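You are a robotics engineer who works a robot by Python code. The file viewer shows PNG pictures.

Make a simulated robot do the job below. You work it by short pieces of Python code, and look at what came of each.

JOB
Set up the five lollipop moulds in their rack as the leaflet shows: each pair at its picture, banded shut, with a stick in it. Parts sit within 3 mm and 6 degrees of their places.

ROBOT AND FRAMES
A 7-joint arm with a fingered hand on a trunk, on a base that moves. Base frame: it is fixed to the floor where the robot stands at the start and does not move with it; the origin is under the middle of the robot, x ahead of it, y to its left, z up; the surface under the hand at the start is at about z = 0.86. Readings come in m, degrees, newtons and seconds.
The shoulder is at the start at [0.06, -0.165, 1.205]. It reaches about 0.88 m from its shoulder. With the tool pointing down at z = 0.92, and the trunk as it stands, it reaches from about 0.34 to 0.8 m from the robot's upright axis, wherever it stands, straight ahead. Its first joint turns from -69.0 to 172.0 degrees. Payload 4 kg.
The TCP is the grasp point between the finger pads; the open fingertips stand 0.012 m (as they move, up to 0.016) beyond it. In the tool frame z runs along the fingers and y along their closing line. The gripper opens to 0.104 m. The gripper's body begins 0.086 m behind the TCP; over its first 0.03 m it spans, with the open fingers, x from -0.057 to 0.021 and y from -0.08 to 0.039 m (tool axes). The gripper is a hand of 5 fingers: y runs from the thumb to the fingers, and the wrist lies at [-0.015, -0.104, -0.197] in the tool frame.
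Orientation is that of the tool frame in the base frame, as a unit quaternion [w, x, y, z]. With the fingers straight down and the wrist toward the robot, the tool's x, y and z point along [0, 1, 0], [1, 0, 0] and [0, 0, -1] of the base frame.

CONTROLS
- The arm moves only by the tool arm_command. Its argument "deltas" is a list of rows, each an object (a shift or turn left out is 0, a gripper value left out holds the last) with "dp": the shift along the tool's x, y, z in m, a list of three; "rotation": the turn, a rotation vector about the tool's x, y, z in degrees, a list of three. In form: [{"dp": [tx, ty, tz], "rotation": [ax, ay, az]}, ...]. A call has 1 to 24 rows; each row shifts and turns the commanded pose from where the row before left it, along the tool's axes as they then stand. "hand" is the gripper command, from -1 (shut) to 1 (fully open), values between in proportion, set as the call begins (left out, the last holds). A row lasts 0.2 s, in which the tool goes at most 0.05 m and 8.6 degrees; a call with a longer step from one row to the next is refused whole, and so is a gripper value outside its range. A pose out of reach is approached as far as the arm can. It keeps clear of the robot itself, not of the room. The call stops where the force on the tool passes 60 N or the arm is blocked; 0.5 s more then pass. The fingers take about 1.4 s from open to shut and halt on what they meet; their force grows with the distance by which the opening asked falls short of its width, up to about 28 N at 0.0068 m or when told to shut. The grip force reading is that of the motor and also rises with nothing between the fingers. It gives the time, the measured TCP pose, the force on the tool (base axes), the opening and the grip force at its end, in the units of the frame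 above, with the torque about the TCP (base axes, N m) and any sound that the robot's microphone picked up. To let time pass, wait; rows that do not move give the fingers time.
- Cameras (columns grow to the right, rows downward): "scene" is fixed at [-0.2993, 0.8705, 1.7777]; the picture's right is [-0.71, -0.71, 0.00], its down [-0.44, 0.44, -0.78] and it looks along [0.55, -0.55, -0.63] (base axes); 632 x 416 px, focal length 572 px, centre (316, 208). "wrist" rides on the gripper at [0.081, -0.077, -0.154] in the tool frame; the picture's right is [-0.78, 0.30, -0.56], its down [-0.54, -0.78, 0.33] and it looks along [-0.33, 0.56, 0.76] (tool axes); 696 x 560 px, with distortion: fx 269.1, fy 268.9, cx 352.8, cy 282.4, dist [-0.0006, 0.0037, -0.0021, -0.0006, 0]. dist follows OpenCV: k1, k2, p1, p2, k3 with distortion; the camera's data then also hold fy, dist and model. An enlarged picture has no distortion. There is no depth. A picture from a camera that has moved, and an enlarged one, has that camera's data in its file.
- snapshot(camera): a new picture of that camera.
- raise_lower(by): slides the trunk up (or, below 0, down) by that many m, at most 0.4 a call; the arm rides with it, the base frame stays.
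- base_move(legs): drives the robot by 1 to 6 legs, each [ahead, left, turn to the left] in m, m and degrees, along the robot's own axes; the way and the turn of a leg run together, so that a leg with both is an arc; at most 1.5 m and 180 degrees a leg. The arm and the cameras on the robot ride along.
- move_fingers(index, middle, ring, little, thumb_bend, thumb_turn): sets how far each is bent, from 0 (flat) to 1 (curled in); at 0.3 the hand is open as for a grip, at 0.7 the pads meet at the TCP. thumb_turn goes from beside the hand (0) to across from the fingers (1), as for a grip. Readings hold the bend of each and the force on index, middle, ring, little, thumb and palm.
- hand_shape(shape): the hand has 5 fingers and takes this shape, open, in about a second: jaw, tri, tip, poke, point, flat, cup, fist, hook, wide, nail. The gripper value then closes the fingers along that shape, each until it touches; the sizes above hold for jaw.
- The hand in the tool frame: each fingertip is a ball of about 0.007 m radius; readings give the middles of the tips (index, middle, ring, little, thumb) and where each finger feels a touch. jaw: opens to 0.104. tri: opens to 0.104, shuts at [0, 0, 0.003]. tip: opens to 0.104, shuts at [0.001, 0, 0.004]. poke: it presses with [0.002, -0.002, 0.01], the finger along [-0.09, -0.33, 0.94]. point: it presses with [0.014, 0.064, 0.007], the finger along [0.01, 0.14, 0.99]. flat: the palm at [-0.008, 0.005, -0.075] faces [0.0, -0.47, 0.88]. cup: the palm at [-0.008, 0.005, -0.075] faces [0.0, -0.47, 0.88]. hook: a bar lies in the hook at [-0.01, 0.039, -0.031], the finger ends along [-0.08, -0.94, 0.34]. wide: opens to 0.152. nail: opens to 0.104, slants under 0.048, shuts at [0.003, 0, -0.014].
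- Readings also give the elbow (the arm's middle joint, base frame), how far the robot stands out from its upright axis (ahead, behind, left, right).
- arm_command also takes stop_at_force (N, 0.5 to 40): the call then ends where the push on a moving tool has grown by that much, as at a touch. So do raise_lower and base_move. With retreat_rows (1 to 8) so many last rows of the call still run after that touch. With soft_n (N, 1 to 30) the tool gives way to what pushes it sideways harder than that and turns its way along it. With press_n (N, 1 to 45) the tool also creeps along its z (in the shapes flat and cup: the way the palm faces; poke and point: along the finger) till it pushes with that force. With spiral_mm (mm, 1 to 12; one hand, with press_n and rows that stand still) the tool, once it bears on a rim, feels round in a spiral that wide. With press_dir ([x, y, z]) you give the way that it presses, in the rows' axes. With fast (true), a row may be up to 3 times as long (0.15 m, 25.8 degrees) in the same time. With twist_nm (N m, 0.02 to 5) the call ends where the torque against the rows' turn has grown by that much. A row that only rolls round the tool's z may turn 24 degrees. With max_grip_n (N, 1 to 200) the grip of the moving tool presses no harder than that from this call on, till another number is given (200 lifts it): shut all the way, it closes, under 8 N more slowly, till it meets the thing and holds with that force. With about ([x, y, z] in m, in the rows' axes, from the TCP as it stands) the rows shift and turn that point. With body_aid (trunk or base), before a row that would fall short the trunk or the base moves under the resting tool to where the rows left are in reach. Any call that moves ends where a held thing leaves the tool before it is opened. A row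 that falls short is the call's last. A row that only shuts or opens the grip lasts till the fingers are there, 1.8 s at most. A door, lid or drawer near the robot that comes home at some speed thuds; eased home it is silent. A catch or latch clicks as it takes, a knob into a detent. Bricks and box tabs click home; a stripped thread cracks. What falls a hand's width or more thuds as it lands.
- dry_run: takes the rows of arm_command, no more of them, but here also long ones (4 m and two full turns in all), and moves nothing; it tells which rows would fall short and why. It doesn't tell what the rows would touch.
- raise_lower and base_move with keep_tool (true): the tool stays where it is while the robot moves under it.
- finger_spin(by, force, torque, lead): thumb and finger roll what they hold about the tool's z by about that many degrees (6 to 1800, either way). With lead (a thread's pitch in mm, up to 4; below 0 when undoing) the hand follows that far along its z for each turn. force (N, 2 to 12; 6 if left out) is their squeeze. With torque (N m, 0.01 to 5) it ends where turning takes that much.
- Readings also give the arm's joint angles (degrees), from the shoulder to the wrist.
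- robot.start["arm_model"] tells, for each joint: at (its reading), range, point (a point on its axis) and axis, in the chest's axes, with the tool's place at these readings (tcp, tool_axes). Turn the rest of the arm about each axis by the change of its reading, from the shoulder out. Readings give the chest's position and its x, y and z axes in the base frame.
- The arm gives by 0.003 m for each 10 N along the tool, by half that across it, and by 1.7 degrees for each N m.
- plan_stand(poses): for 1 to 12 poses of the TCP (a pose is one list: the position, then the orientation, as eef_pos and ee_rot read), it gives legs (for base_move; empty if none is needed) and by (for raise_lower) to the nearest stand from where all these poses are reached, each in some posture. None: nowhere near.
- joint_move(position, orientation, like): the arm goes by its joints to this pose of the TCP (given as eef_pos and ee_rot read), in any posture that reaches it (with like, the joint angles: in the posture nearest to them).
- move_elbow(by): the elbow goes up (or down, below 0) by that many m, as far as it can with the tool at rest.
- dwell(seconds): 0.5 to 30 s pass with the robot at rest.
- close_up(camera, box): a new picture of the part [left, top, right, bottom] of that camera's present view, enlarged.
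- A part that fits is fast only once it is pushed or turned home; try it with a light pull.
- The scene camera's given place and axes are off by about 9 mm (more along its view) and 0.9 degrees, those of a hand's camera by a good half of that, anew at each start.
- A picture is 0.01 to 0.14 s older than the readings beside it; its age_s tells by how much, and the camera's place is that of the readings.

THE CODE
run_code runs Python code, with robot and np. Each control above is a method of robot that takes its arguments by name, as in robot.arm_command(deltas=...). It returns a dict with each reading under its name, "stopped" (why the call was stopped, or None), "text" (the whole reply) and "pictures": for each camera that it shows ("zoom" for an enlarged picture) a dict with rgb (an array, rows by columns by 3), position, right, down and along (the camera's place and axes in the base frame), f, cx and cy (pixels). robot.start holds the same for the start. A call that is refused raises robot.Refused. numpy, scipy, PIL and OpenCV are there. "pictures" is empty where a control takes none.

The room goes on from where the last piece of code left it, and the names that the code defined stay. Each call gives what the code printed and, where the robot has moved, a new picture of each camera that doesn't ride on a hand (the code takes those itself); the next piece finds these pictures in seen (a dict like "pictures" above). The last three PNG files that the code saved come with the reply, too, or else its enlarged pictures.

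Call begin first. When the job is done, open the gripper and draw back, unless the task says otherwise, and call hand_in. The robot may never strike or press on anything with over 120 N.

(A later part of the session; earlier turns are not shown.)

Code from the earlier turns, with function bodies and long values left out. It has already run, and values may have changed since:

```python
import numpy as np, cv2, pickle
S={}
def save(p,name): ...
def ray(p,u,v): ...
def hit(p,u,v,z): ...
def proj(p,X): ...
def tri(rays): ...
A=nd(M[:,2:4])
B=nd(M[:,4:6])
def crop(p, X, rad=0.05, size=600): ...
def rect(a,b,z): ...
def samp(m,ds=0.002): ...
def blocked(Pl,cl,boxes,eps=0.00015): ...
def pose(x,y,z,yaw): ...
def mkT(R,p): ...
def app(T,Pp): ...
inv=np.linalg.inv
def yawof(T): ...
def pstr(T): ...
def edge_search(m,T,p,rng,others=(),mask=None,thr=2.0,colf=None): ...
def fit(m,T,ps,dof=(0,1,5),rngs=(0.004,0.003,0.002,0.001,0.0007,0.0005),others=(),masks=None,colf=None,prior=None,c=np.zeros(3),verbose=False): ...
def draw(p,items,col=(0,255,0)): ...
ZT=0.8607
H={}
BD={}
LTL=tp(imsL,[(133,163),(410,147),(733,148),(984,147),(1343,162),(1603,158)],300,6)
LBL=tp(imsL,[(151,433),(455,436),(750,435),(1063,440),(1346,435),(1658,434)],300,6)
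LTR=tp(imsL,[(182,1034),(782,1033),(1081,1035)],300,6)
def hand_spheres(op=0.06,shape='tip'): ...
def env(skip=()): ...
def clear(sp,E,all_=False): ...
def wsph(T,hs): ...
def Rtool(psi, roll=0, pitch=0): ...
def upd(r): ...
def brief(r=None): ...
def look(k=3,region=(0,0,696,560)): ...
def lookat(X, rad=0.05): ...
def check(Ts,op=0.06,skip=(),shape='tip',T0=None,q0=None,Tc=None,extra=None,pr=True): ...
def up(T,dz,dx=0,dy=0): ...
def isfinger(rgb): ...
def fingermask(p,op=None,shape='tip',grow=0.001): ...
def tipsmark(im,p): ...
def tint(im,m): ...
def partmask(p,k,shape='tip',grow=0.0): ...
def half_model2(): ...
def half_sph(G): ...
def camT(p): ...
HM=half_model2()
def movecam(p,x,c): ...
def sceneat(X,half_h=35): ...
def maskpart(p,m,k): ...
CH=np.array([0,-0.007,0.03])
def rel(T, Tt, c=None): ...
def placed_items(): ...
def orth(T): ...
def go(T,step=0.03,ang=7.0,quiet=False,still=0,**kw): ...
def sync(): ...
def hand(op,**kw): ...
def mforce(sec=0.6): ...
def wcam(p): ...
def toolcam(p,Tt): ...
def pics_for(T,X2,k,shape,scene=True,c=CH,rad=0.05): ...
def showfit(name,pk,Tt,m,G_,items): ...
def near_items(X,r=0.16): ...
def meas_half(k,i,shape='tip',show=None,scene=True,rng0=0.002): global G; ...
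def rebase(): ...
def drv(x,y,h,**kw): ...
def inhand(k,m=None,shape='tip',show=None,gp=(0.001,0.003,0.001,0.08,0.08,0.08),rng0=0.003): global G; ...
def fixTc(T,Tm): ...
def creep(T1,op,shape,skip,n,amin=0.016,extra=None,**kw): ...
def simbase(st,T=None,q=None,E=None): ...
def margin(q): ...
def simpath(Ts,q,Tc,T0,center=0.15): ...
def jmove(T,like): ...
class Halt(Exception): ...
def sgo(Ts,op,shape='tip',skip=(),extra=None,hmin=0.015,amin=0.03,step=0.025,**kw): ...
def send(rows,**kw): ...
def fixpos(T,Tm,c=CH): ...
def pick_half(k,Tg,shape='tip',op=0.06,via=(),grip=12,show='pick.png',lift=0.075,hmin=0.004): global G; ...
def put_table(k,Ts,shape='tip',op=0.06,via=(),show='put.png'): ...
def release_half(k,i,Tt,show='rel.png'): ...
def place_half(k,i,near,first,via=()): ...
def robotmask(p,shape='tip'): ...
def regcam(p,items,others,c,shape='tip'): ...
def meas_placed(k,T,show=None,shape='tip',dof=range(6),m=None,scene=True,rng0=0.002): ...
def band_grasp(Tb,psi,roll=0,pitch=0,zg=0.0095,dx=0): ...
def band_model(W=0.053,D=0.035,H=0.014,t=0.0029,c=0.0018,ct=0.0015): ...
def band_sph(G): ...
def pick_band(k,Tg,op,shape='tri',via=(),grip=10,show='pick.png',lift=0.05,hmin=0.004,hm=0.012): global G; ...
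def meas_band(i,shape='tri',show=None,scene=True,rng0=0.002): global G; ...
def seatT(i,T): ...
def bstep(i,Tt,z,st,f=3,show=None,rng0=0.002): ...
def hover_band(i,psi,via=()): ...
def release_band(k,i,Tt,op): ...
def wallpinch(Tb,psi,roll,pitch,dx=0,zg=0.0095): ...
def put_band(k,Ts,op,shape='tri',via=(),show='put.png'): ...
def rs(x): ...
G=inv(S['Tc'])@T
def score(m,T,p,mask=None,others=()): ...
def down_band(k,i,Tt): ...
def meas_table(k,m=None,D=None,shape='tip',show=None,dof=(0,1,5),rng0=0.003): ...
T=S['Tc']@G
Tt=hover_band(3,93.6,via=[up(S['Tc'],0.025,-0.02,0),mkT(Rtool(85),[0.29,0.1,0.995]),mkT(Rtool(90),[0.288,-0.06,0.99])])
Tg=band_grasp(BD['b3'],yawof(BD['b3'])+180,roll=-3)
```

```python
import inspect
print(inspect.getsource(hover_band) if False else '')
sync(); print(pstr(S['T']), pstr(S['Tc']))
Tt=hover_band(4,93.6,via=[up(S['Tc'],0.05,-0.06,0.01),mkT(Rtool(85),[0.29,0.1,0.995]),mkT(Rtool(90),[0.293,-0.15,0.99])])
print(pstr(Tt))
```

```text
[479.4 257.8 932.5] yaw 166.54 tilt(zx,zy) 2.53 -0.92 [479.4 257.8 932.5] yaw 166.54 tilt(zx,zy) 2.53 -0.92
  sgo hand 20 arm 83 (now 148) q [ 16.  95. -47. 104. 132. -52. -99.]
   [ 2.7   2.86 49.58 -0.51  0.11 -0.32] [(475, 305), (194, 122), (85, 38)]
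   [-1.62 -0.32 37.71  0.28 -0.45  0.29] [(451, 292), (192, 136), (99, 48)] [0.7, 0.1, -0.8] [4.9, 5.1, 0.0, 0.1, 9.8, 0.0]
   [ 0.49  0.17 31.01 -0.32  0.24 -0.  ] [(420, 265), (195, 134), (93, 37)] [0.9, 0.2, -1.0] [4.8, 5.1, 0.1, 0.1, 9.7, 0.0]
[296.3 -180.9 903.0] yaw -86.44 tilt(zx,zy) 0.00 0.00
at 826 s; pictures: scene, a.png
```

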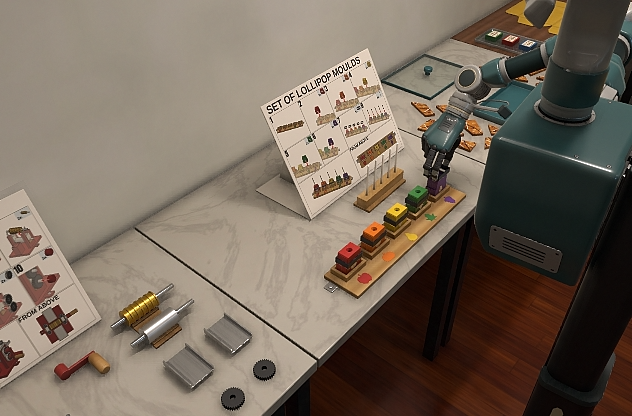

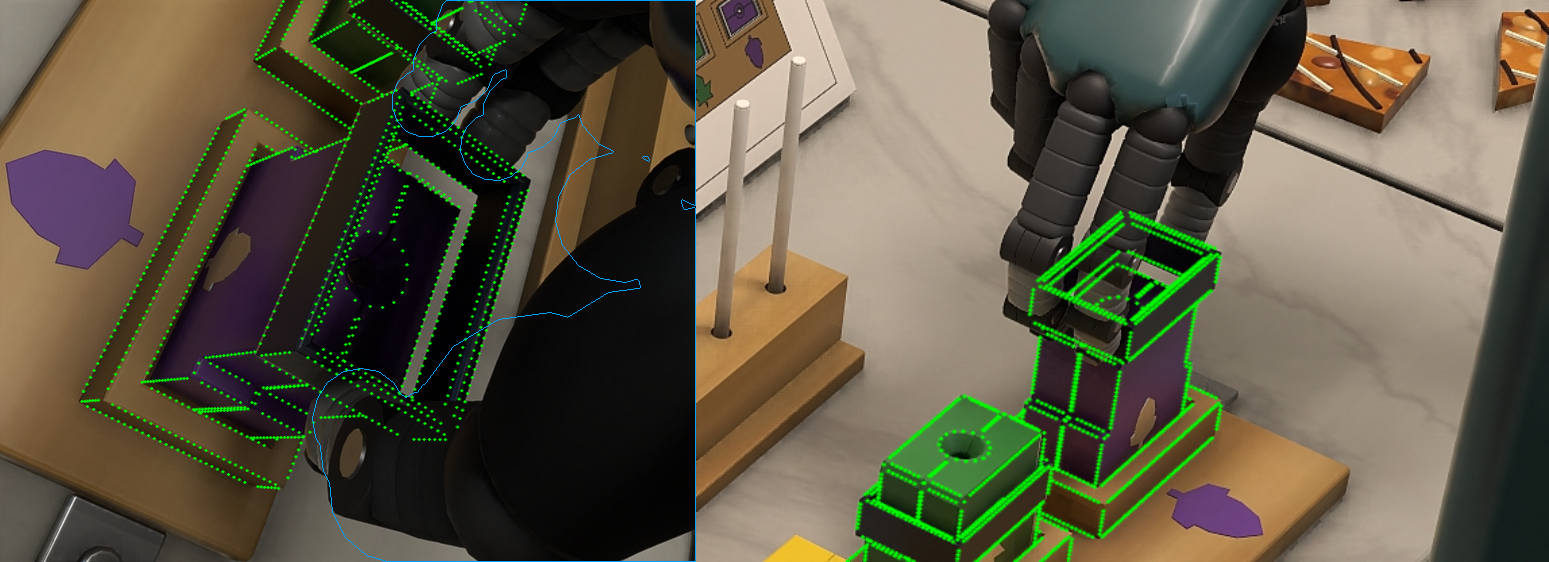

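```python
down_band('b3',4,Tt)
```

```text
[ 0.53  0.1  20.53  0.03  0.11  0.21] [(355, 220), (159, 94), (102, 26)] [0.4, -0.3, -0.6] [4.8, 4.9, 0.1, 0.0, 10.1, 0.0]
   [-0.02  0.81  7.89  1.5   0.67  0.18] [(306, 185), (111, 83), (87, 54)] [0.3, -0.4, -0.3] [4.8, 5.2, 0.0, 0.1, 10.1, 0.0]
t 830.1 p [ 294.4 -180.7  914.3] psi 93.8 z [ 0.078  0.011 -0.997] F [0.4, -0.8, 0.4] open 0.0463 ff [5.0, 5.1, 0.0, 0.0, 10.4, 0.0] STOP stopped in row 6: the force on the tool changed by as much as was asked; the commanded pose now lies on the row's line, as far along as the tool got 
   [0.53 0.27 0.67 1.81 0.52 0.11] [(277, 163), (112, 88), (85, 60)] [0.4, -0.8, 0.4] [5.0, 5.1, 0.0, 0.0, 10.4, 0.0]
  rests b3 [0.23 0.05 0.42 0.78 0.27 0.59] ((285, 0.068), (489, 0.07))
at 835 s; pictures: scene, a.png, b.png, rel.png
```

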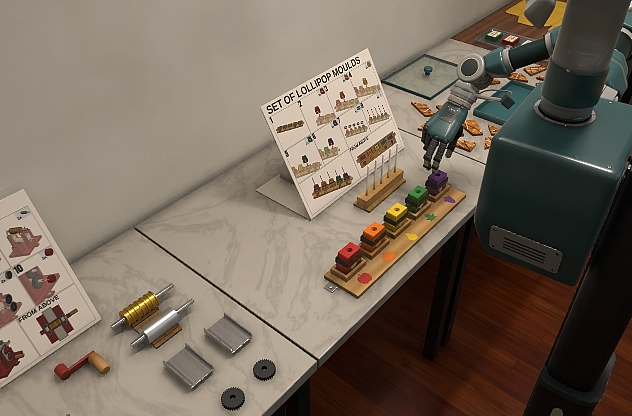

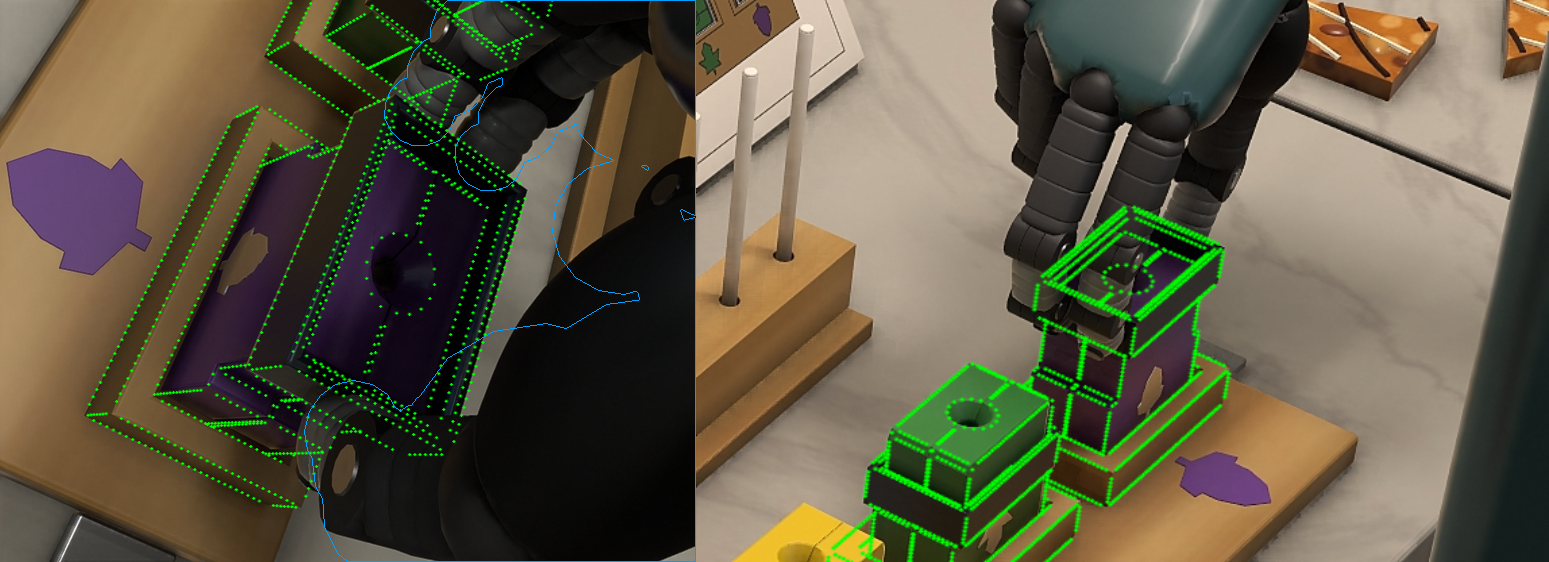

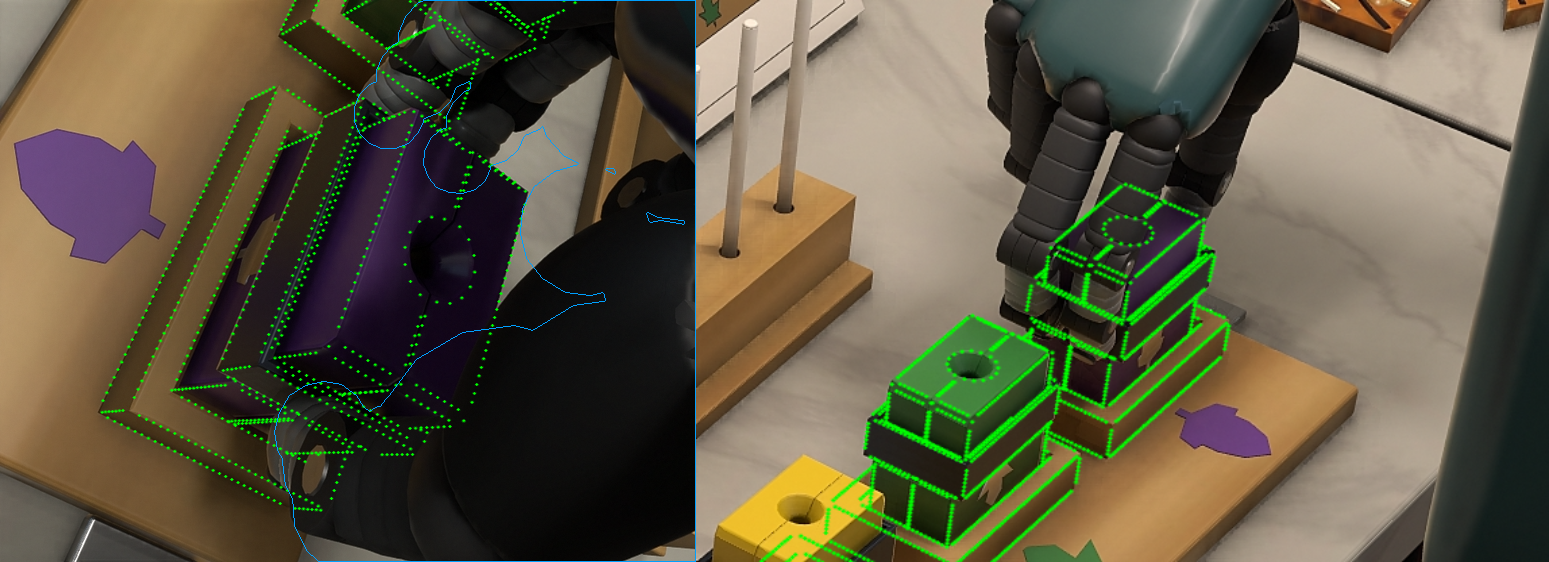

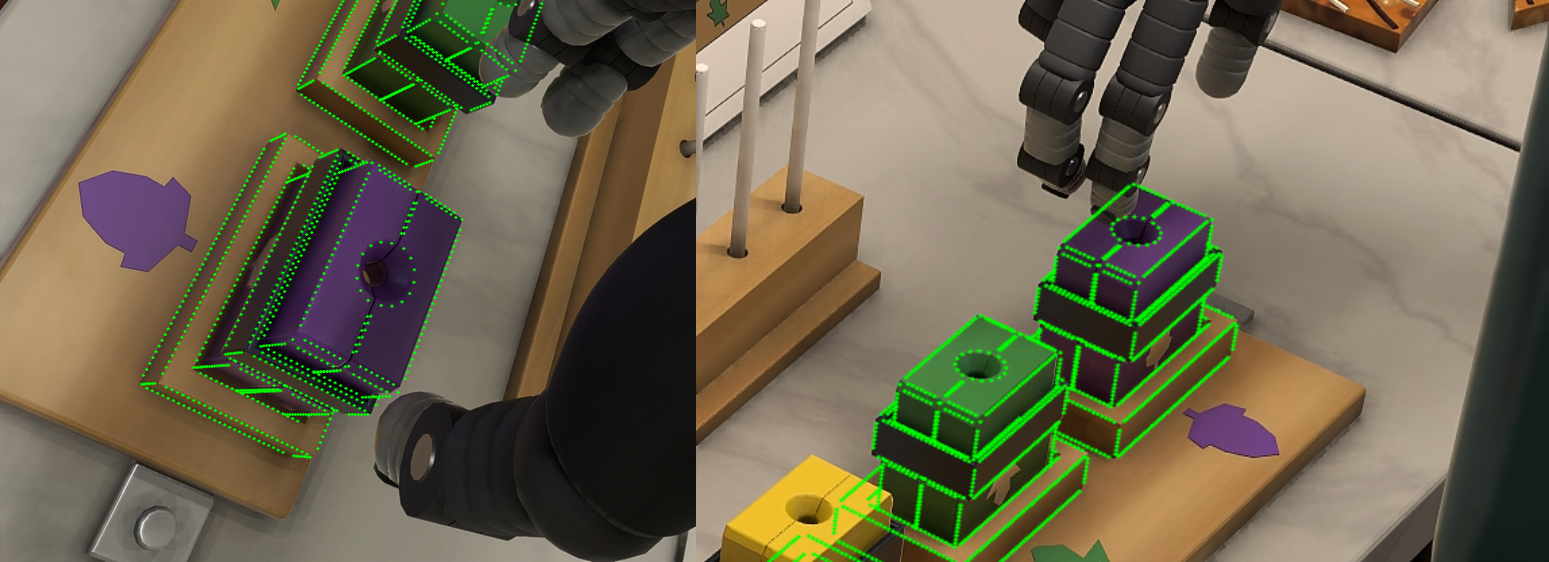

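```python
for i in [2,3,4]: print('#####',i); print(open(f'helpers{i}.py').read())
a=robot.close_up(camera='scene',box=[280,130,385,215])['pictures']['zoom']
b=robot.close_up(camera='scene',box=[325,110,410,185])['pictures']['zoom']
save(a,'a.png'); save(b,'b.png'); print(a['rgb'].shape)
```

```text
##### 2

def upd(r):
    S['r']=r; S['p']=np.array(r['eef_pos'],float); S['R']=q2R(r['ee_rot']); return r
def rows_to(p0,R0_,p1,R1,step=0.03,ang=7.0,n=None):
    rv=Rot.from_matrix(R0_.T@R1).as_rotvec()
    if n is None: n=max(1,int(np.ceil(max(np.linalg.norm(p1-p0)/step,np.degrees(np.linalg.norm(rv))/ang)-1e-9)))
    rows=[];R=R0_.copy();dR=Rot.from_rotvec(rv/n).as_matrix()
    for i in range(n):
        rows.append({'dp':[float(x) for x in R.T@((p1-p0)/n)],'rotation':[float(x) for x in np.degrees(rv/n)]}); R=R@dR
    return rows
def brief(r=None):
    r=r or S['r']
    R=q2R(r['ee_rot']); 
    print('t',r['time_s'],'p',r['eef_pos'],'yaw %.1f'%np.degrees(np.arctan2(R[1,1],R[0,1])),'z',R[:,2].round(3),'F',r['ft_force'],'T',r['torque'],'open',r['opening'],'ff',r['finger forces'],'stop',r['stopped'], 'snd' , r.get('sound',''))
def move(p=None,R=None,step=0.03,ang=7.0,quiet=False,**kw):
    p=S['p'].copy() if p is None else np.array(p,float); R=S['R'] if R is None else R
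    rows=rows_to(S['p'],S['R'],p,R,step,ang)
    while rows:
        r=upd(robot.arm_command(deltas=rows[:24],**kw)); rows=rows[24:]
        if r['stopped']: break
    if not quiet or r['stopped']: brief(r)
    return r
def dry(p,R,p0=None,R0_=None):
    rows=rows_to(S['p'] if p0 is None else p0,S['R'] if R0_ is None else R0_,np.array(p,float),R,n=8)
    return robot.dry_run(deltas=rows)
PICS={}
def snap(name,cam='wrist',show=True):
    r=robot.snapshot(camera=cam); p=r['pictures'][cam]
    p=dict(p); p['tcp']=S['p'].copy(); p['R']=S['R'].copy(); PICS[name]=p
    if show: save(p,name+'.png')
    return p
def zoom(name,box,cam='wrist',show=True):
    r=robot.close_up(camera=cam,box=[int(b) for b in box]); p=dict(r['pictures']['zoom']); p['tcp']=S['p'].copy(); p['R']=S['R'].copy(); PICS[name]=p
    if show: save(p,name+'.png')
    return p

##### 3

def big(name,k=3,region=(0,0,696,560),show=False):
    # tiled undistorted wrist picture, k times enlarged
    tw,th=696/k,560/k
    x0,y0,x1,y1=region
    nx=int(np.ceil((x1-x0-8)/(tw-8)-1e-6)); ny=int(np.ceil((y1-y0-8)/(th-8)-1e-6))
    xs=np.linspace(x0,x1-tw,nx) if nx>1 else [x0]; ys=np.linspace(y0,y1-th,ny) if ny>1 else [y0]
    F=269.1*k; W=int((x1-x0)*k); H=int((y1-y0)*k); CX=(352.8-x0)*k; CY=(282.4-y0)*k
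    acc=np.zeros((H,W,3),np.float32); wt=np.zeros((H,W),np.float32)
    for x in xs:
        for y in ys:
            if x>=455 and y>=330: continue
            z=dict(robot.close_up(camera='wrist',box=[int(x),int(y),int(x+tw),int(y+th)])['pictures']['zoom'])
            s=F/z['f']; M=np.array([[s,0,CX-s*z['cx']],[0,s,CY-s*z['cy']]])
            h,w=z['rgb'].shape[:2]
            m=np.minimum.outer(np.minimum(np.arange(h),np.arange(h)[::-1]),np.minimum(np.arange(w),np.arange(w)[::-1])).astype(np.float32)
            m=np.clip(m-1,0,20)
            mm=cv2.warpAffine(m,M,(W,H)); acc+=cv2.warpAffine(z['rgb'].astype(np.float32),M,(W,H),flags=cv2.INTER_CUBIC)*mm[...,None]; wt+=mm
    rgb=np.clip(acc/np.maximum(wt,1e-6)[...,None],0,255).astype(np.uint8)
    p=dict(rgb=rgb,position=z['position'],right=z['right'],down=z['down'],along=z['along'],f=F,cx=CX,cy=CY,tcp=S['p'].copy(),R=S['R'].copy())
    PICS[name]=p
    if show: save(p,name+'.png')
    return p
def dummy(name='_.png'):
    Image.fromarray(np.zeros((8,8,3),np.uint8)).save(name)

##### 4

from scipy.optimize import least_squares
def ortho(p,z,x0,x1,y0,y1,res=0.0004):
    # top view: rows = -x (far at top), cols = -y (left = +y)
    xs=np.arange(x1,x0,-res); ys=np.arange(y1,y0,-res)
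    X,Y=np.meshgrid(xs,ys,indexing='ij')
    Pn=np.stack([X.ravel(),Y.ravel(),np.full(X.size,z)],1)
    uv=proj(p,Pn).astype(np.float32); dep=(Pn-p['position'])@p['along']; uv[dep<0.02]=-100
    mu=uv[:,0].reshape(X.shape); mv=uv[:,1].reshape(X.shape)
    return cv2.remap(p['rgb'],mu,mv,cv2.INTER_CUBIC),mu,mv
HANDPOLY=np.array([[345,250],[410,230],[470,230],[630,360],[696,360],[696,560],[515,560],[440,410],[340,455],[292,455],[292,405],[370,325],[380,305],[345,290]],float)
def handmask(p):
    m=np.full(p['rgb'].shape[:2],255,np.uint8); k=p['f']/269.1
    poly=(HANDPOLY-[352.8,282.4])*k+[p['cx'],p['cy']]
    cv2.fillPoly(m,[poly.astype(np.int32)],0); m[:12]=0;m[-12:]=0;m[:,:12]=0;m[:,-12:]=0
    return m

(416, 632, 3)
at 835 s; pictures: a.png, b.png
```

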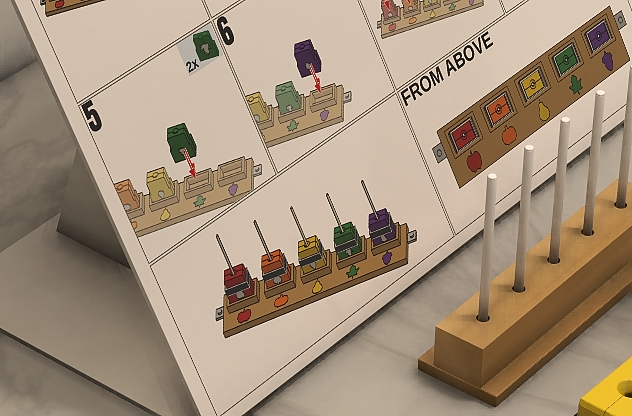

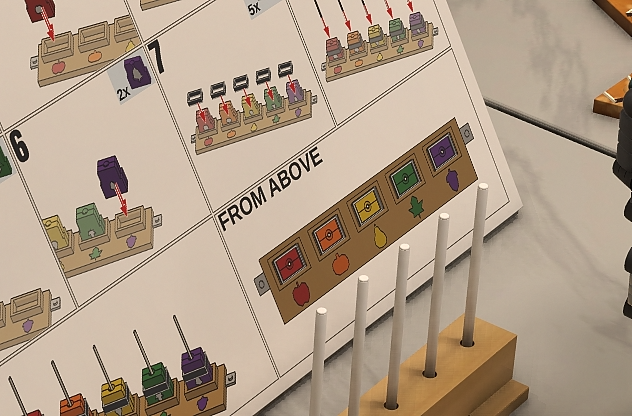

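```python
src='''
def stick_model(L=0.12,r=0.0025): return dict(cyl=(r,L),segs=[],boxes=[((-r*0.9,-r*0.9,0),(r*0.9,r*0.9,L))])
def visible(m,T,p,others=(),ds=0.002):
    cl=app(inv(T),p['position'])
    if 'cyl' in m:
        r,L=m['cyl']; a=np.r_[cl[:2],0]/np.linalg.norm(cl[:2]); n=np.array([-a[1],a[0],0]); ez=np.array([0,0,1.]); Pl=[];Tl=[]
        for z in np.arange(0.002,L-0.001,ds):
            for s in (-1,1): Pl.append(s*r*n+z*ez); Tl.append(ez)
        for t in np.radians(np.linspace(-50,50,9)):
            for z in (0,L):
                sg=(1 if cl[2]>0 else -1) if z==0 else (-1 if cl[2]>L else 1)
                Pl.append(sg*r*(np.cos(t)*a+np.sin(t)*n)+z*ez); Tl.append(-np.sin(t)*a+np.cos(t)*n)
        Pl=np.array(Pl);Tl=np.array(Tl); ok=np.ones(len(Pl),bool)
    else:
        Pl,Tl=samp(m,ds); ok=~blocked(Pl,cl,m['boxes'])
    Pw=app(T,Pl)
    for m2,T2 in others: ok&=~blocked(app(inv(T2),Pw),app(inv(T2),p['position']),m2['boxes'])
    ok&=(Pw-p['position'])@p['along']>0.02
    return Pl[ok],Tl[ok]
SM=stick_model()
'''
open('helpers21.py','w').write(src); exec(src)
sync(); brief()
go(up(S['Tc'],0.07),step=0.02,quiet=True)
upd(robot.hand_shape(shape='tip')); hand(0.024); sync(); brief()
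for psi in (30,45,60):
    print(psi); check([mkT(Rtool(70),[0.34,-0.10,1.04]),mkT(Rtool(psi),[0.4003,-0.0303,1.02]),mkT(Rtool(psi),[0.4003,-0.0303,0.974])],op=0.024,skip=['sticks'])
print(S['r']['fingertips'])
```

```text
t 835.0 p [ 293.1 -180.4  974.7] psi 93.8 z [ 0.08   0.011 -0.997] F [0.4, 0.1, 0.6] open 0.0632 ff [0.0, 0.0, 0.0, 0.0, 0.0, 0.0]  
t 839.2 p [ 292.5 -177.4 1045.3] psi 93.8 z [ 0.078  0.011 -0.997] F [0.3, -0.2, 0.1] open 0.0222 ff [0.1, 0.1, 0.0, 0.0, 0.0, 0.1]  
30
  hand 99 puA #10, arm 216 puA, ikerr 0.1 q [ 15.  89. -28. 115. 110. -51. -47.]
  hand 99 grA #10, arm 199 grA, ikerr 0.0 q [ 25.  67. -32. 121.  56. -62.  23.]
  hand 65 holder #0, arm 153 grA, ikerr 0.2 q [ 21.  65. -34. 118.  51. -57.  22.]
45
  hand 99 puA #10, arm 216 puA, ikerr 0.1 q [ 15.  89. -28. 115. 110. -51. -47.]
  hand 99 leaf #28, arm 201 grA, ikerr 0.0 q [ 27.  68. -32. 116.  70. -59.   1.]
  hand 65 holder #0, arm 156 grA, ikerr 0.2 q [ 23.  66. -34. 113.  66. -53.  -1.]
60
  hand 99 puA #10, arm 216 puA, ikerr 0.1 q [ 15.  89. -28. 115. 110. -51. -47.]
  hand 97 leaf #28, arm 187 leaf, ikerr 0.0 q [ 29.  66. -32. 111.  83. -62. -21.]
  hand 65 holder #0, arm 162 grA, ikerr 0.2 q [ 25.  64. -34. 108.  80. -57. -24.]
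[[-0.0007, 0.0181, 0.0045], [-0.0094, -0.0039, -0.0472], [-0.0247, -0.0067, -0.0555], [-0.0364, -0.0079, -0.0617], [0.0, -0.0196, 0.0029]]
at 839 s; pictures: scene
```

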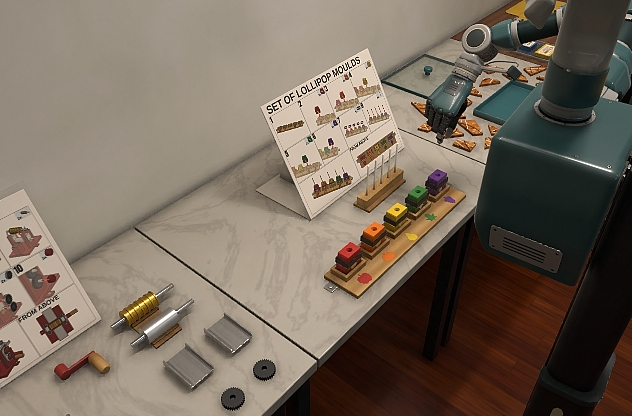

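```python
sgo([mkT(Rtool(70),[0.34,-0.10,1.04]),mkT(Rtool(50),[0.4003,-0.0303,1.015])],0.024)
sync()
p=lookat([[0.4003,-0.0303,0.9836],[0.4003,-0.0303,0.896],[0.4105,-0.156,0.98]],0.02)
s=sceneat([0.405,-0.09,0.94])
XY=[(0.4003,-0.0303),(0.4028,-0.062),(0.4045,-0.0925),(0.407,-0.124),(0.4105,-0.156)]
its=[(SM,pose(x,y,0.8636,0)) for x,y in XY]
save(np.hstack([p['rgb'],draw(p,its)]),'a.png'); save(cv2.resize(np.hstack([s['rgb'],draw(s,its)]),None,fx=1.4,fy=1.4,interpolation=cv2.INTER_CUBIC),'b.png')
pl=look(); save(crop(pl,[0.51,0.0,0.935],0.12,900),'c.png')
```

```text
sgo hand 19 arm 139 (now 141) q [ 26.  69. -32. 115.  75. -58.  -7.]
at 842 s; pictures: scene, a.png, b.png, c.png
```

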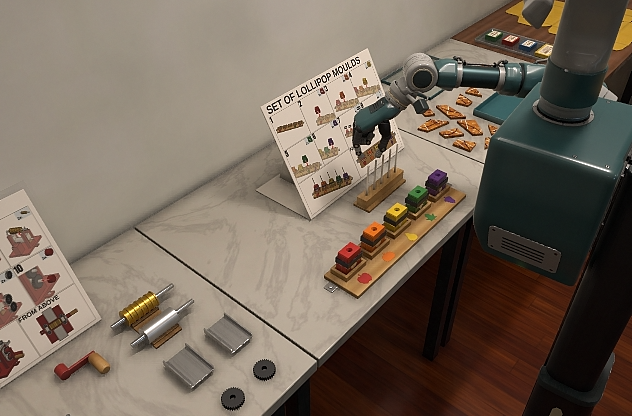

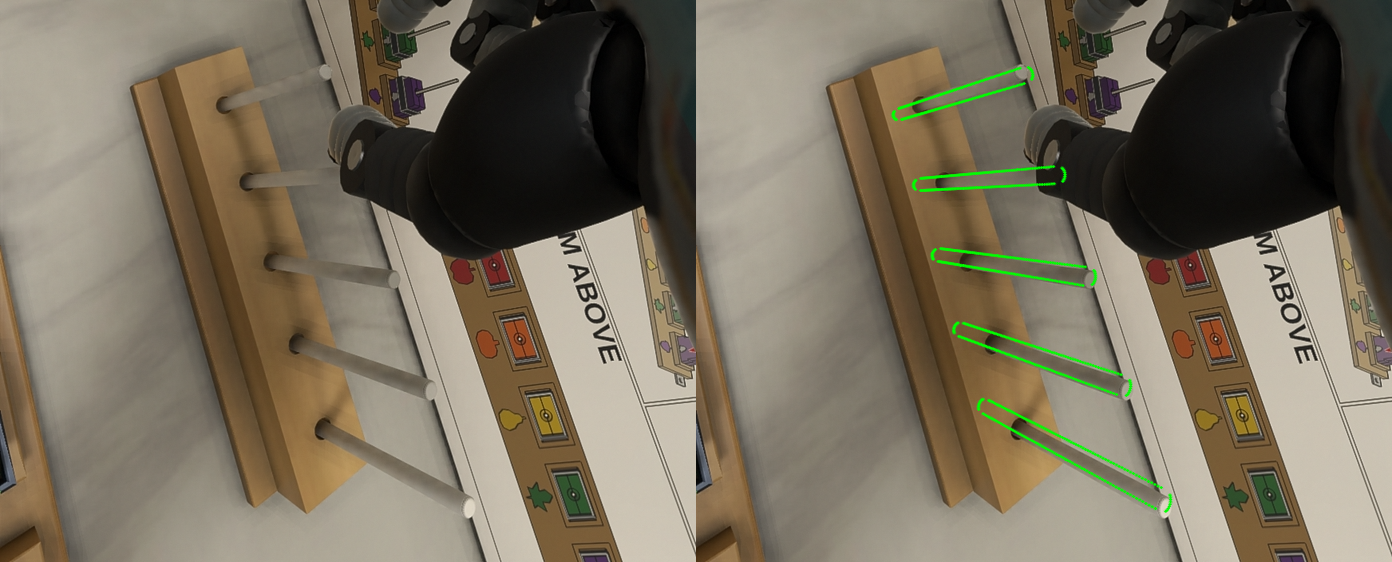

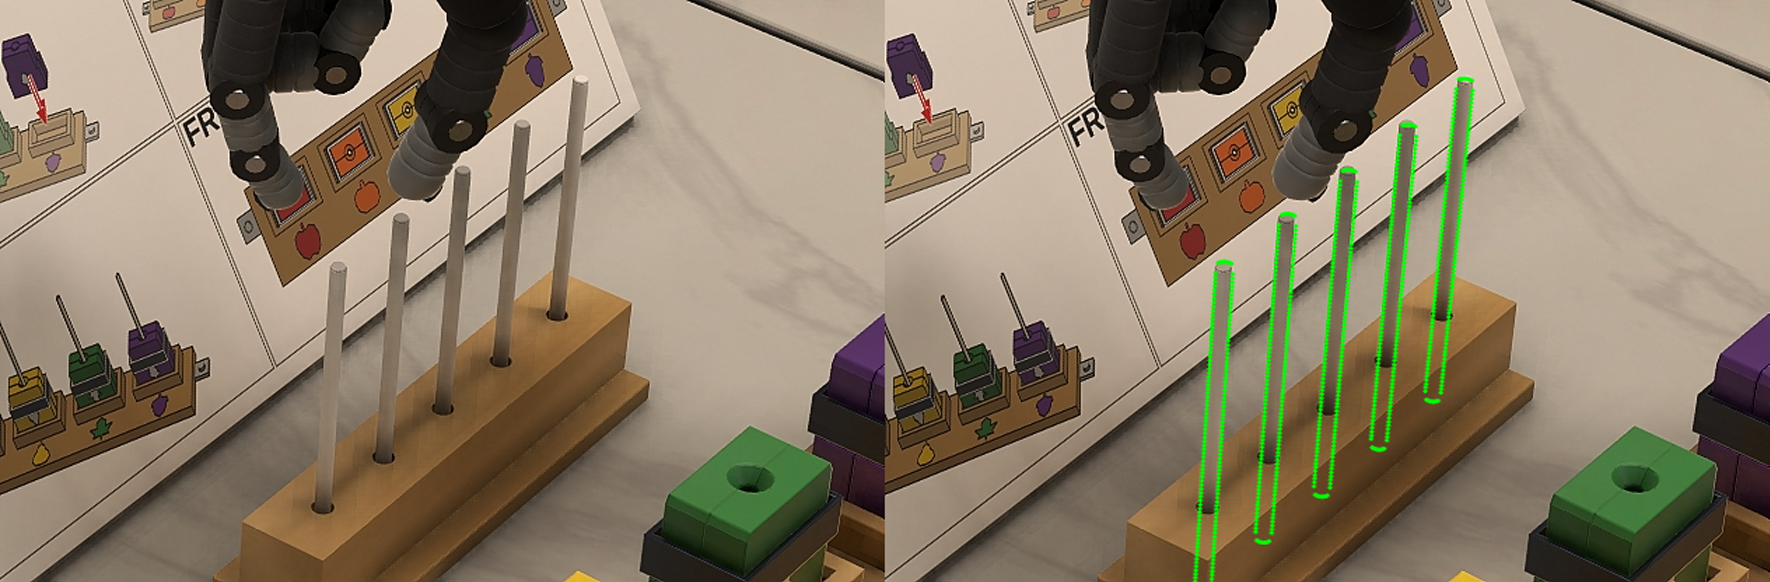

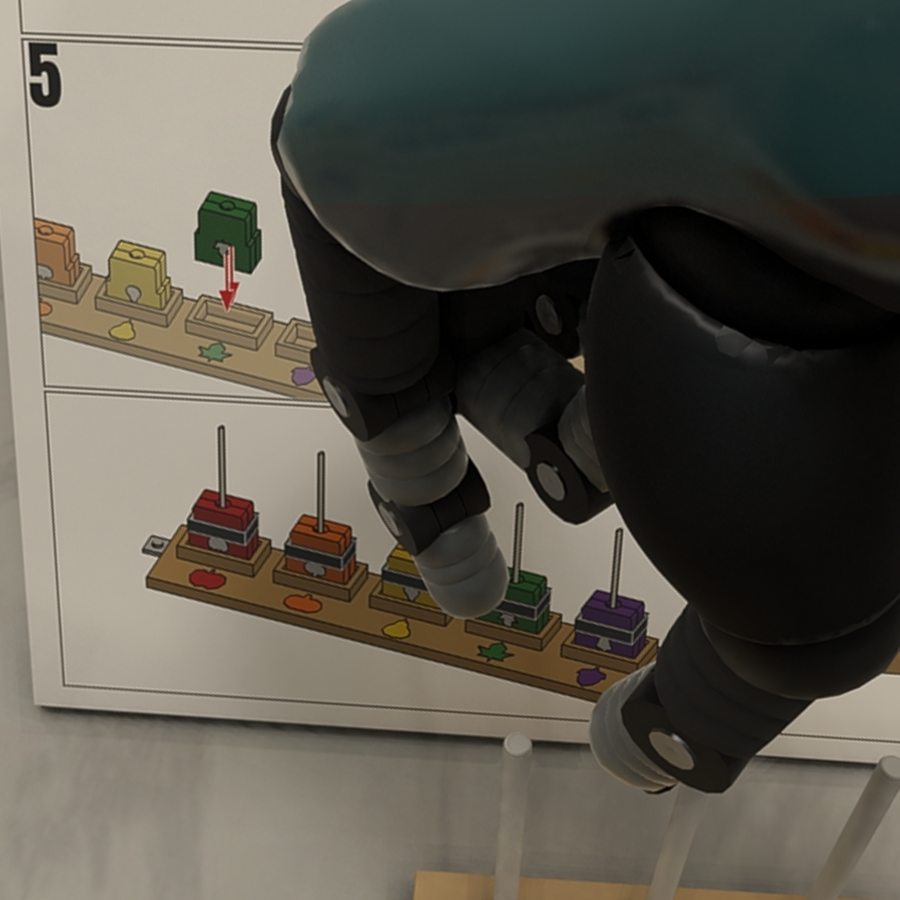

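```python
ex=(LTR-LTL)/np.linalg.norm(LTR-LTL); ey=LTL-LBL; ey=ey-ex*(ey@ex); ey/=np.linalg.norm(ey); ez=np.cross(ex,ey)
cc=crop(pl,[0.51,0.0,0.935],0.12,900)
o,d=ray(cc,270,520); X=o+d*((LBL-o)@ez)/(d@ez); print(X)
pz=lookat([X],0.03)
res=0.00008; us=np.arange(-0.04,0.04,res); vs=np.arange(0.04,-0.035,-res); U,V=np.meshgrid(us,vs)
Pn=X+U.ravel()[:,None]*ex+V.ravel()[:,None]*ey; uv=proj(pz,Pn).astype(np.float32)
im=cv2.remap(pz['rgb'],uv[:,0].reshape(U.shape),uv[:,1].reshape(U.shape),cv2.INTER_CUBIC); save(im,'a.png'); print(im.shape)
```

```text
[0.4924 0.0467 0.918 ]
(938, 1000, 3)
at 842 s; pictures: a.png
```

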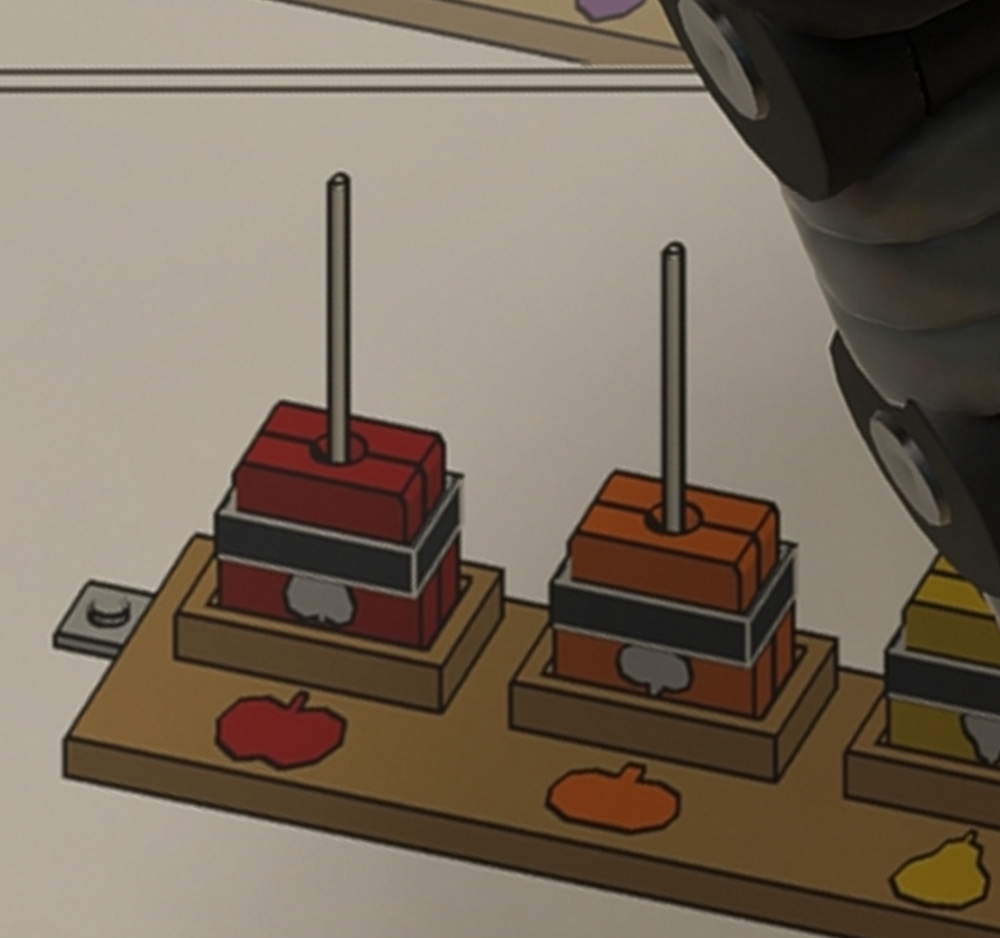

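```python
HOLD=(dict(segs=[],boxes=[((-0.012,-0.08,0),(0.012,0.08,0.0353))]),pose(0.4048,-0.0925,ZT,4.4))
CT=np.array([0,0,0.11])
mw=fingermask(p,shape='tip',grow=0.001); ms=robotmask(s,'tip')
# scene only first (top height fixed), then both
SH={}
for j,(x,y) in enumerate(XY):
    T=pose(x,y,0.8636,0)
    T,e=fit(SM,T,[p,s],masks=[mw,ms],dof=(0,1,2,3,4),others=[HOLD],rngs=(0.002,0.0015,0.001,0.0007,0.0005),c=CT,prior=(0.003,0.003,0.003,0.05,0.05,0.05))
    SH[j]=T; print(j,pstr(T),(app(T,[0,0,0.12])*1000).round(1),(app(T,[0,0,0.0324])*1000).round(1),e)
its=[(SM,T) for T in SH.values()]+[HOLD]
save(np.hstack([draw(p,its),cv2.resize(draw(s,its),(851,560))]),'a.png')
# hole rims in the scene picture
for uv in [(322,508),(383,458),(442,409),(501,361),(558,316)]: print((hit(s,uv[0]/1.4,uv[1]/1.4,0.896)*1000).round(1))
for uv in [(222,104),(246,182),(270,262),(296,344),(322,429)]: print((hit(p,*uv,0.896)*1000).round(1))
```

```text
0 [399.8 -29.3 864.2] yaw -0.00 tilt(zx,zy) 0.06 0.04 [399.9 -29.2 984.2] [399.9 -29.3 896.6] (320, 0.021)
1 [403.0 -61.8 863.8] yaw -0.00 tilt(zx,zy) 0.01 0.11 [403.1 -61.5 983.8] [403.  -61.7 896.2] (306, 0.009)
2 [406.4 -94.5 860.7] yaw 0.00 tilt(zx,zy) -0.05 0.13 [406.3 -94.2 980.7] [406.4 -94.4 893.1] (322, 0.049)
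3 [410.3 -127.8 859.9] yaw 0.00 tilt(zx,zy) -0.25 0.32 [ 409.8 -127.2  979.9] [ 410.2 -127.7  892.3] (336, 0.06)
4 [415.6 -163.3 858.6] yaw 0.01 tilt(zx,zy) -1.00 1.19 [ 413.5 -160.8  978.6] [ 415.  -162.6  891. ] (331, 0.07)
Traceback (most recent call last):
  File "code112", line 11, in <module>
    save(np.hstack([draw(p,its),cv2.resize(draw(s,its),(851,560))]),'a.png')
                    ~~~~^^^^^^^
ValueError: operands could not be broadcast together with shapes (3,) (0,)
at 842 s; pictures: none, as the robot has not moved
```

```python
HOLD[0]['segs']=rect(0.012,0.08,0.0353)[1]
its=[(SM,T) for T in SH.values()]+[HOLD]
save(np.hstack([draw(p,its),cv2.resize(draw(s,its),(851,560))]),'a.png')
A=[(322,508),(383,458),(442,409),(501,361),(558,316)]; B=[(222,104),(246,182),(270,262),(296,344),(322,429)]
for a,b in zip(A,B): print((hit(s,a[0]/1.4,a[1]/1.4,0.896)*1000).round(1),(hit(p,*b,0.896)*1000).round(1),tri([ray(s,a[0]/1.4,a[1]/1.4),ray(p,*b)]))
A=[(338,267),(401,218),(462,171),(521,124),(581,80)]; B=[(325,73),None,(394,279),(431,390),(469,507)]
for a,b in zip(A,B): 
    if b: print((hit(s,a[0]/1.4,a[1]/1.4,0.9836)*1000).round(1),(hit(p,*b,0.9836)*1000).round(1),tri([ray(s,a[0]/1.4,a[1]/1.4),ray(p,*b)]))
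print(rel(p['T'],S['T']),rel(S['T'],mkT(Rtool(50),[0.4003,-0.0303,1.015])))
```

```text
Traceback (most recent call last):
  File "code113", line 3, in <module>
    save(np.hstack([draw(p,its),cv2.resize(draw(s,its),(851,560))]),'a.png')
         ~~~~~~~~~^^^^^^^^^^^^^^^^^^^^^^^^^^^^^^^^^^^^^^^^^^^^^^^^^
ValueError: all the input array dimensions except for the concatenation axis must match exactly, but along dimension 0, the array at index 0 has size 562 and the array at index 1 has size 560
at 842 s; pictures: none, as the robot has not moved
```

```python
def side(ims,h=562): return np.hstack([cv2.resize(im,(int(im.shape[1]*h/im.shape[0]),h),interpolation=cv2.INTER_CUBIC) for im in ims])
save(side([draw(p,its),draw(s,its)]),'a.png')
A=[(322,508),(383,458),(442,409),(501,361),(558,316)]; B=[(222,104),(246,182),(270,262),(296,344),(322,429)]
for a,b in zip(A,B): print((hit(s,a[0]/1.4,a[1]/1.4,0.896)*1000).round(1),(hit(p,*b,0.896)*1000).round(1),tri([ray(s,a[0]/1.4,a[1]/1.4),ray(p,*b)]))
A=[(338,267),(401,218),(462,171),(521,124),(581,80)]; B=[(325,73),None,(394,279),(431,390),(469,507)]
for a,b in zip(A,B): 
    if b: print((hit(s,a[0]/1.4,a[1]/1.4,0.9836)*1000).round(1),(hit(p,*b,0.9836)*1000).round(1),tri([ray(s,a[0]/1.4,a[1]/1.4),ray(p,*b)]))
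print(rel(p['T'],S['T']),rel(S['T'],mkT(Rtool(50),[0.4003,-0.0303,1.015])))
```

```text
[399.1 -28.3 896. ] [397.8 -28.9 896. ] (array([ 0.3986, -0.0287,  0.8956]), [np.float64(0.0006358296569528689), np.float64(0.0006358296569529691)])
[401.8 -60.2 896. ] [400.8 -61.3 896. ] (array([ 0.4018, -0.0612,  0.8951]), [np.float64(0.0006371520684384046), np.float64(0.0006371520684384127)])
[404.7 -92.1 896. ] [403.5 -93.4 896. ] (array([ 0.4046, -0.0933,  0.895 ]), [np.float64(0.0007741362887964541), np.float64(0.0007741362887961834)])
[ 407.3 -124.5  896. ] [ 406.7 -125.3  896. ] (array([ 0.4074, -0.1254,  0.8953]), [np.float64(0.0004566944421008198), np.float64(0.0004566944421009886)])
[ 409.5 -156.   896. ] [ 409.5 -157.1  896. ] (array([ 0.4103, -0.1576,  0.8946]), [np.float64(0.00025250218972187974), np.float64(0.00025250218972195894)])
[400.2 -29.7 983.6] [398.9 -29.6 983.6] (array([ 0.3995, -0.0295,  0.9836]), [np.float64(0.0005313294269510443), np.float64(0.0005313294269510282)])
[405.8 -93.3 983.6] [404.9 -93.4 983.6] (array([ 0.4054, -0.0934,  0.9834]), [np.float64(0.00038420276043743063), np.float64(0.00038420276043754496)])
[ 409.  -125.4  983.6] [ 407.8 -125.5  983.6] (array([ 0.4085, -0.1255,  0.9834]), [np.float64(0.0005039985142438403), np.float64(0.0005039985142437252)])
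[ 411.  -157.3  983.6] [ 410.5 -157.7  983.6] (array([ 0.4111, -0.1579,  0.9831]), [np.float64(0.0002895026437964984), np.float64(0.0002895026437963469)])
[-0.63  1.32 -0.59 -0.1  -0.09 -0.07] [-2.05 -3.05  0.5   0.32 -0.11  0.19]
at 842 s; pictures: a.png
```

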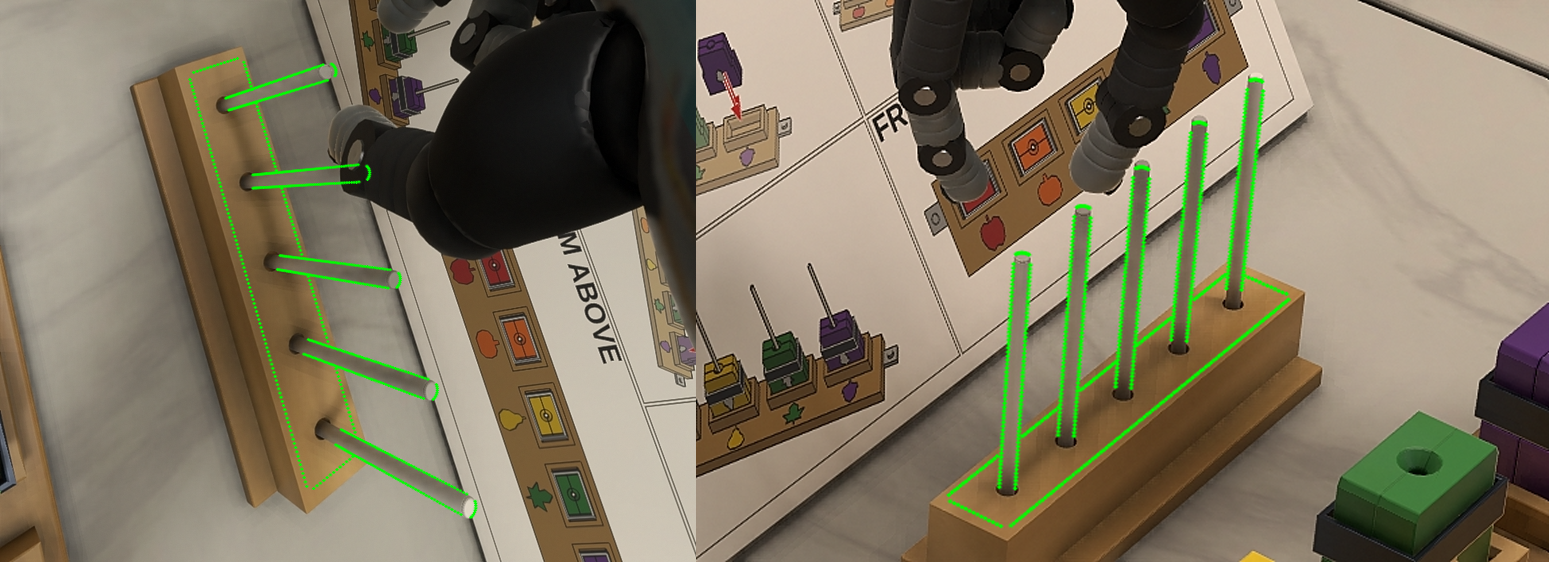

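```python
src='''
def visible(m,T,p,others=(),ds=0.002):
    cl=app(inv(T),p['position'])
    if 'cyl' in m:
        r,L=m['cyl']; a=np.r_[cl[:2],0]/np.linalg.norm(cl[:2]); n=np.array([-a[1],a[0],0]); ez=np.array([0,0,1.]); Pl=[];Tl=[]
        for z in np.arange(0.002,L-0.001,ds):
            for s in (-1,1): Pl.append(s*r*n+z*ez); Tl.append(ez)
        for t in np.radians(np.linspace(-55,55,m.get('n',17))):
            for z in (0,L):
                sg=(1 if cl[2]>0 else -1) if z==0 else (-1 if cl[2]>L else 1)
                Pl.append(sg*(r-0.0003)*(np.cos(t)*a+np.sin(t)*n)+z*ez); Tl.append(-np.sin(t)*a+np.cos(t)*n)
        Pl=np.array(Pl);Tl=np.array(Tl); ok=np.ones(len(Pl),bool)
    else:
        Pl,Tl=samp(m,ds); ok=~blocked(Pl,cl,m['boxes'])
    Pw=app(T,Pl)
    for m2,T2 in others: ok&=~blocked(app(inv(T2),Pw),app(inv(T2),p['position']),m2['boxes'])
    ok&=(Pw-p['position'])@p['along']>0.02
    return Pl[ok],Tl[ok]
def see_stick(T,show=None,rng0=0.002):
    L=SM['cyl'][1]; top=app(T,[0,0,L]); p=toolcam(lookat([top,app(T,[0,0,L-0.05])],0.02),S['Tc']); mp=fingermask(p,grow=-0.001); best=None
    for d in [(0,0),(0.002,0),(-0.002,0),(0,0.002),(0,-0.002)]:
        o=fit(SM,up(T,0,*d),[p],masks=[mp],dof=(0,1),others=[HOLD],rngs=(rng0,0.0015,0.001,0.0007,0.0005))
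        # score: edge strength on the model
        e=edge_search(SM,o[0],p,0.0004,[HOLD],mp); n=0 if e is None else e[3].sum()
        if best is None or n>best[0]: best=(n,o)
    Tm=best[1][0]
    if show:
        s=sceneat(top); save(side([tipsmark(draw(p,[(SM,Tm),HOLD]),p),s['rgb']]),show)
    print('  stick top in tool',(app(inv(S['Tc'])@Tm,[0,0,L])*1000).round(1),best[1][1],round(best[0])); return Tm
'''
open('helpers22.py','w').write(src); exec(src)
SH={j:pose(x,y,0.9834-0.12,0) for j,(x,y) in enumerate([(0.3998,-0.0293),(0.4026,-0.0612),(0.4053,-0.0931),(0.4081,-0.125),(0.4108,-0.157)])}
j=0; PSI=50
Tg=mkT(Rtool(PSI),app(SH[j],[0,0,0.12-0.013]))
Tm=see_stick(SH[j]); fixpos(SH[j],Tm,CT)
r=go(up(Tg,0.026),step=0.006,quiet=True,stop_at_force=3)
Tm=see_stick(SH[j],'a.png'); fixpos(SH[j],Tm,CT); print(rel(S['Tc'],Tg))
```

```text
stick top in tool [ 1.8  4.1 31.1] (97, 0.062) 78
  stick top in tool [ 3.  -2.8 13. ] (96, 0.035) 85
[ -2.96   2.81 -26.     0.     0.     0.  ]
at 843 s; pictures: scene, a.png
```

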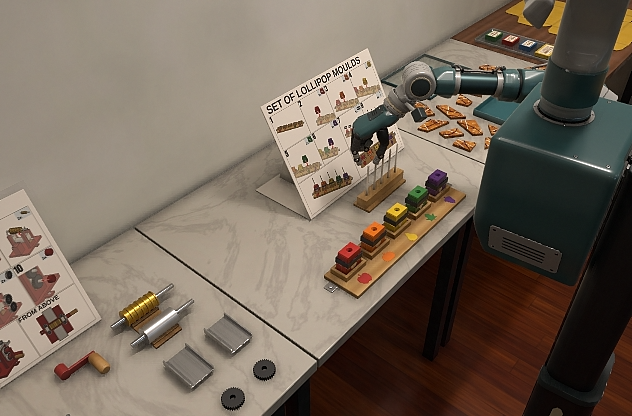

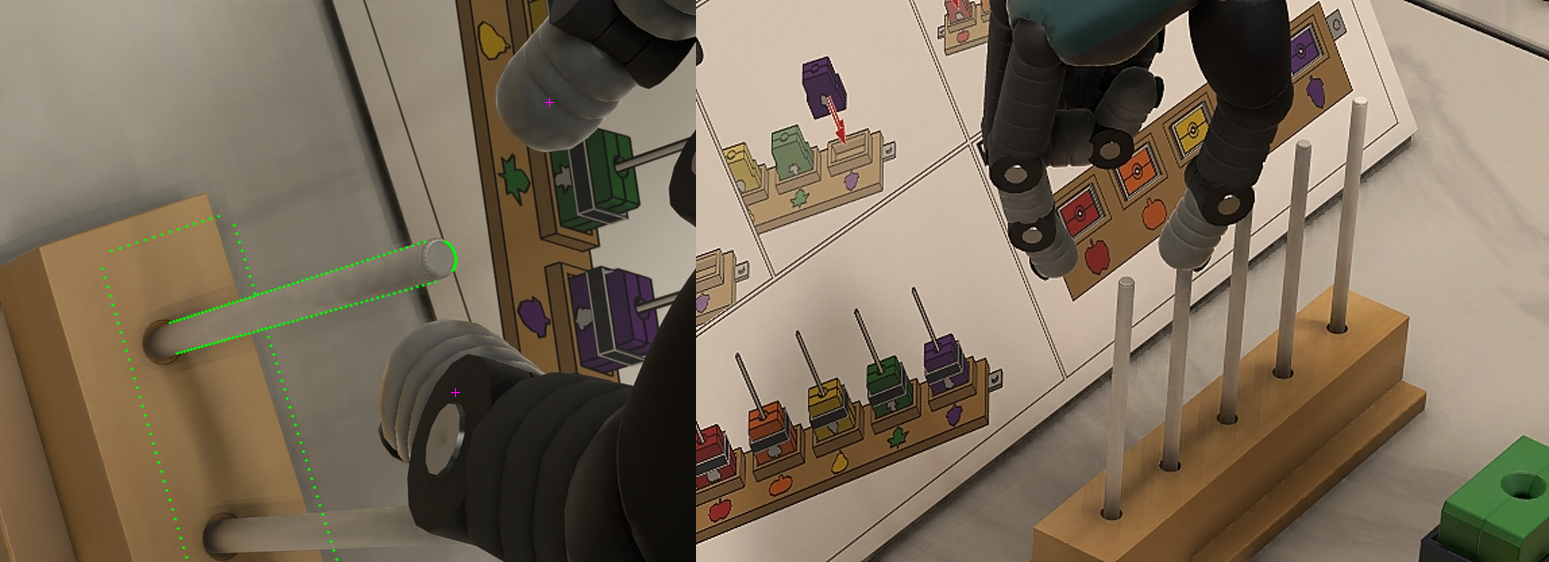

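```python
print(pstr(S['T']),pstr(S['Tc']))
top=app(SH[0],[0,0,0.12]); p=lookat([top,top-[0,0,0.08]],0.03); s=sceneat(top)
print(pstr(p['T']))
q=dict(s); q['T']=p['T']
im=tipsmark(draw(s,[(SM,SH[0]),HOLD]),q)
save(side([tipsmark(draw(p,[(SM,SH[0]),(SM,SH[1]),HOLD]),p),im],700),'a.png')
```

```text
[403.6 -29.5 996.6] yaw 139.95 tilt(zx,zy) 0.44 0.20 [403.9 -29.0 996.4] yaw 140.00 tilt(zx,zy) -0.00 -0.00
[403.5 -29.9 995.6] yaw 139.87 tilt(zx,zy) 0.44 0.17
at 843 s; pictures: a.png
```

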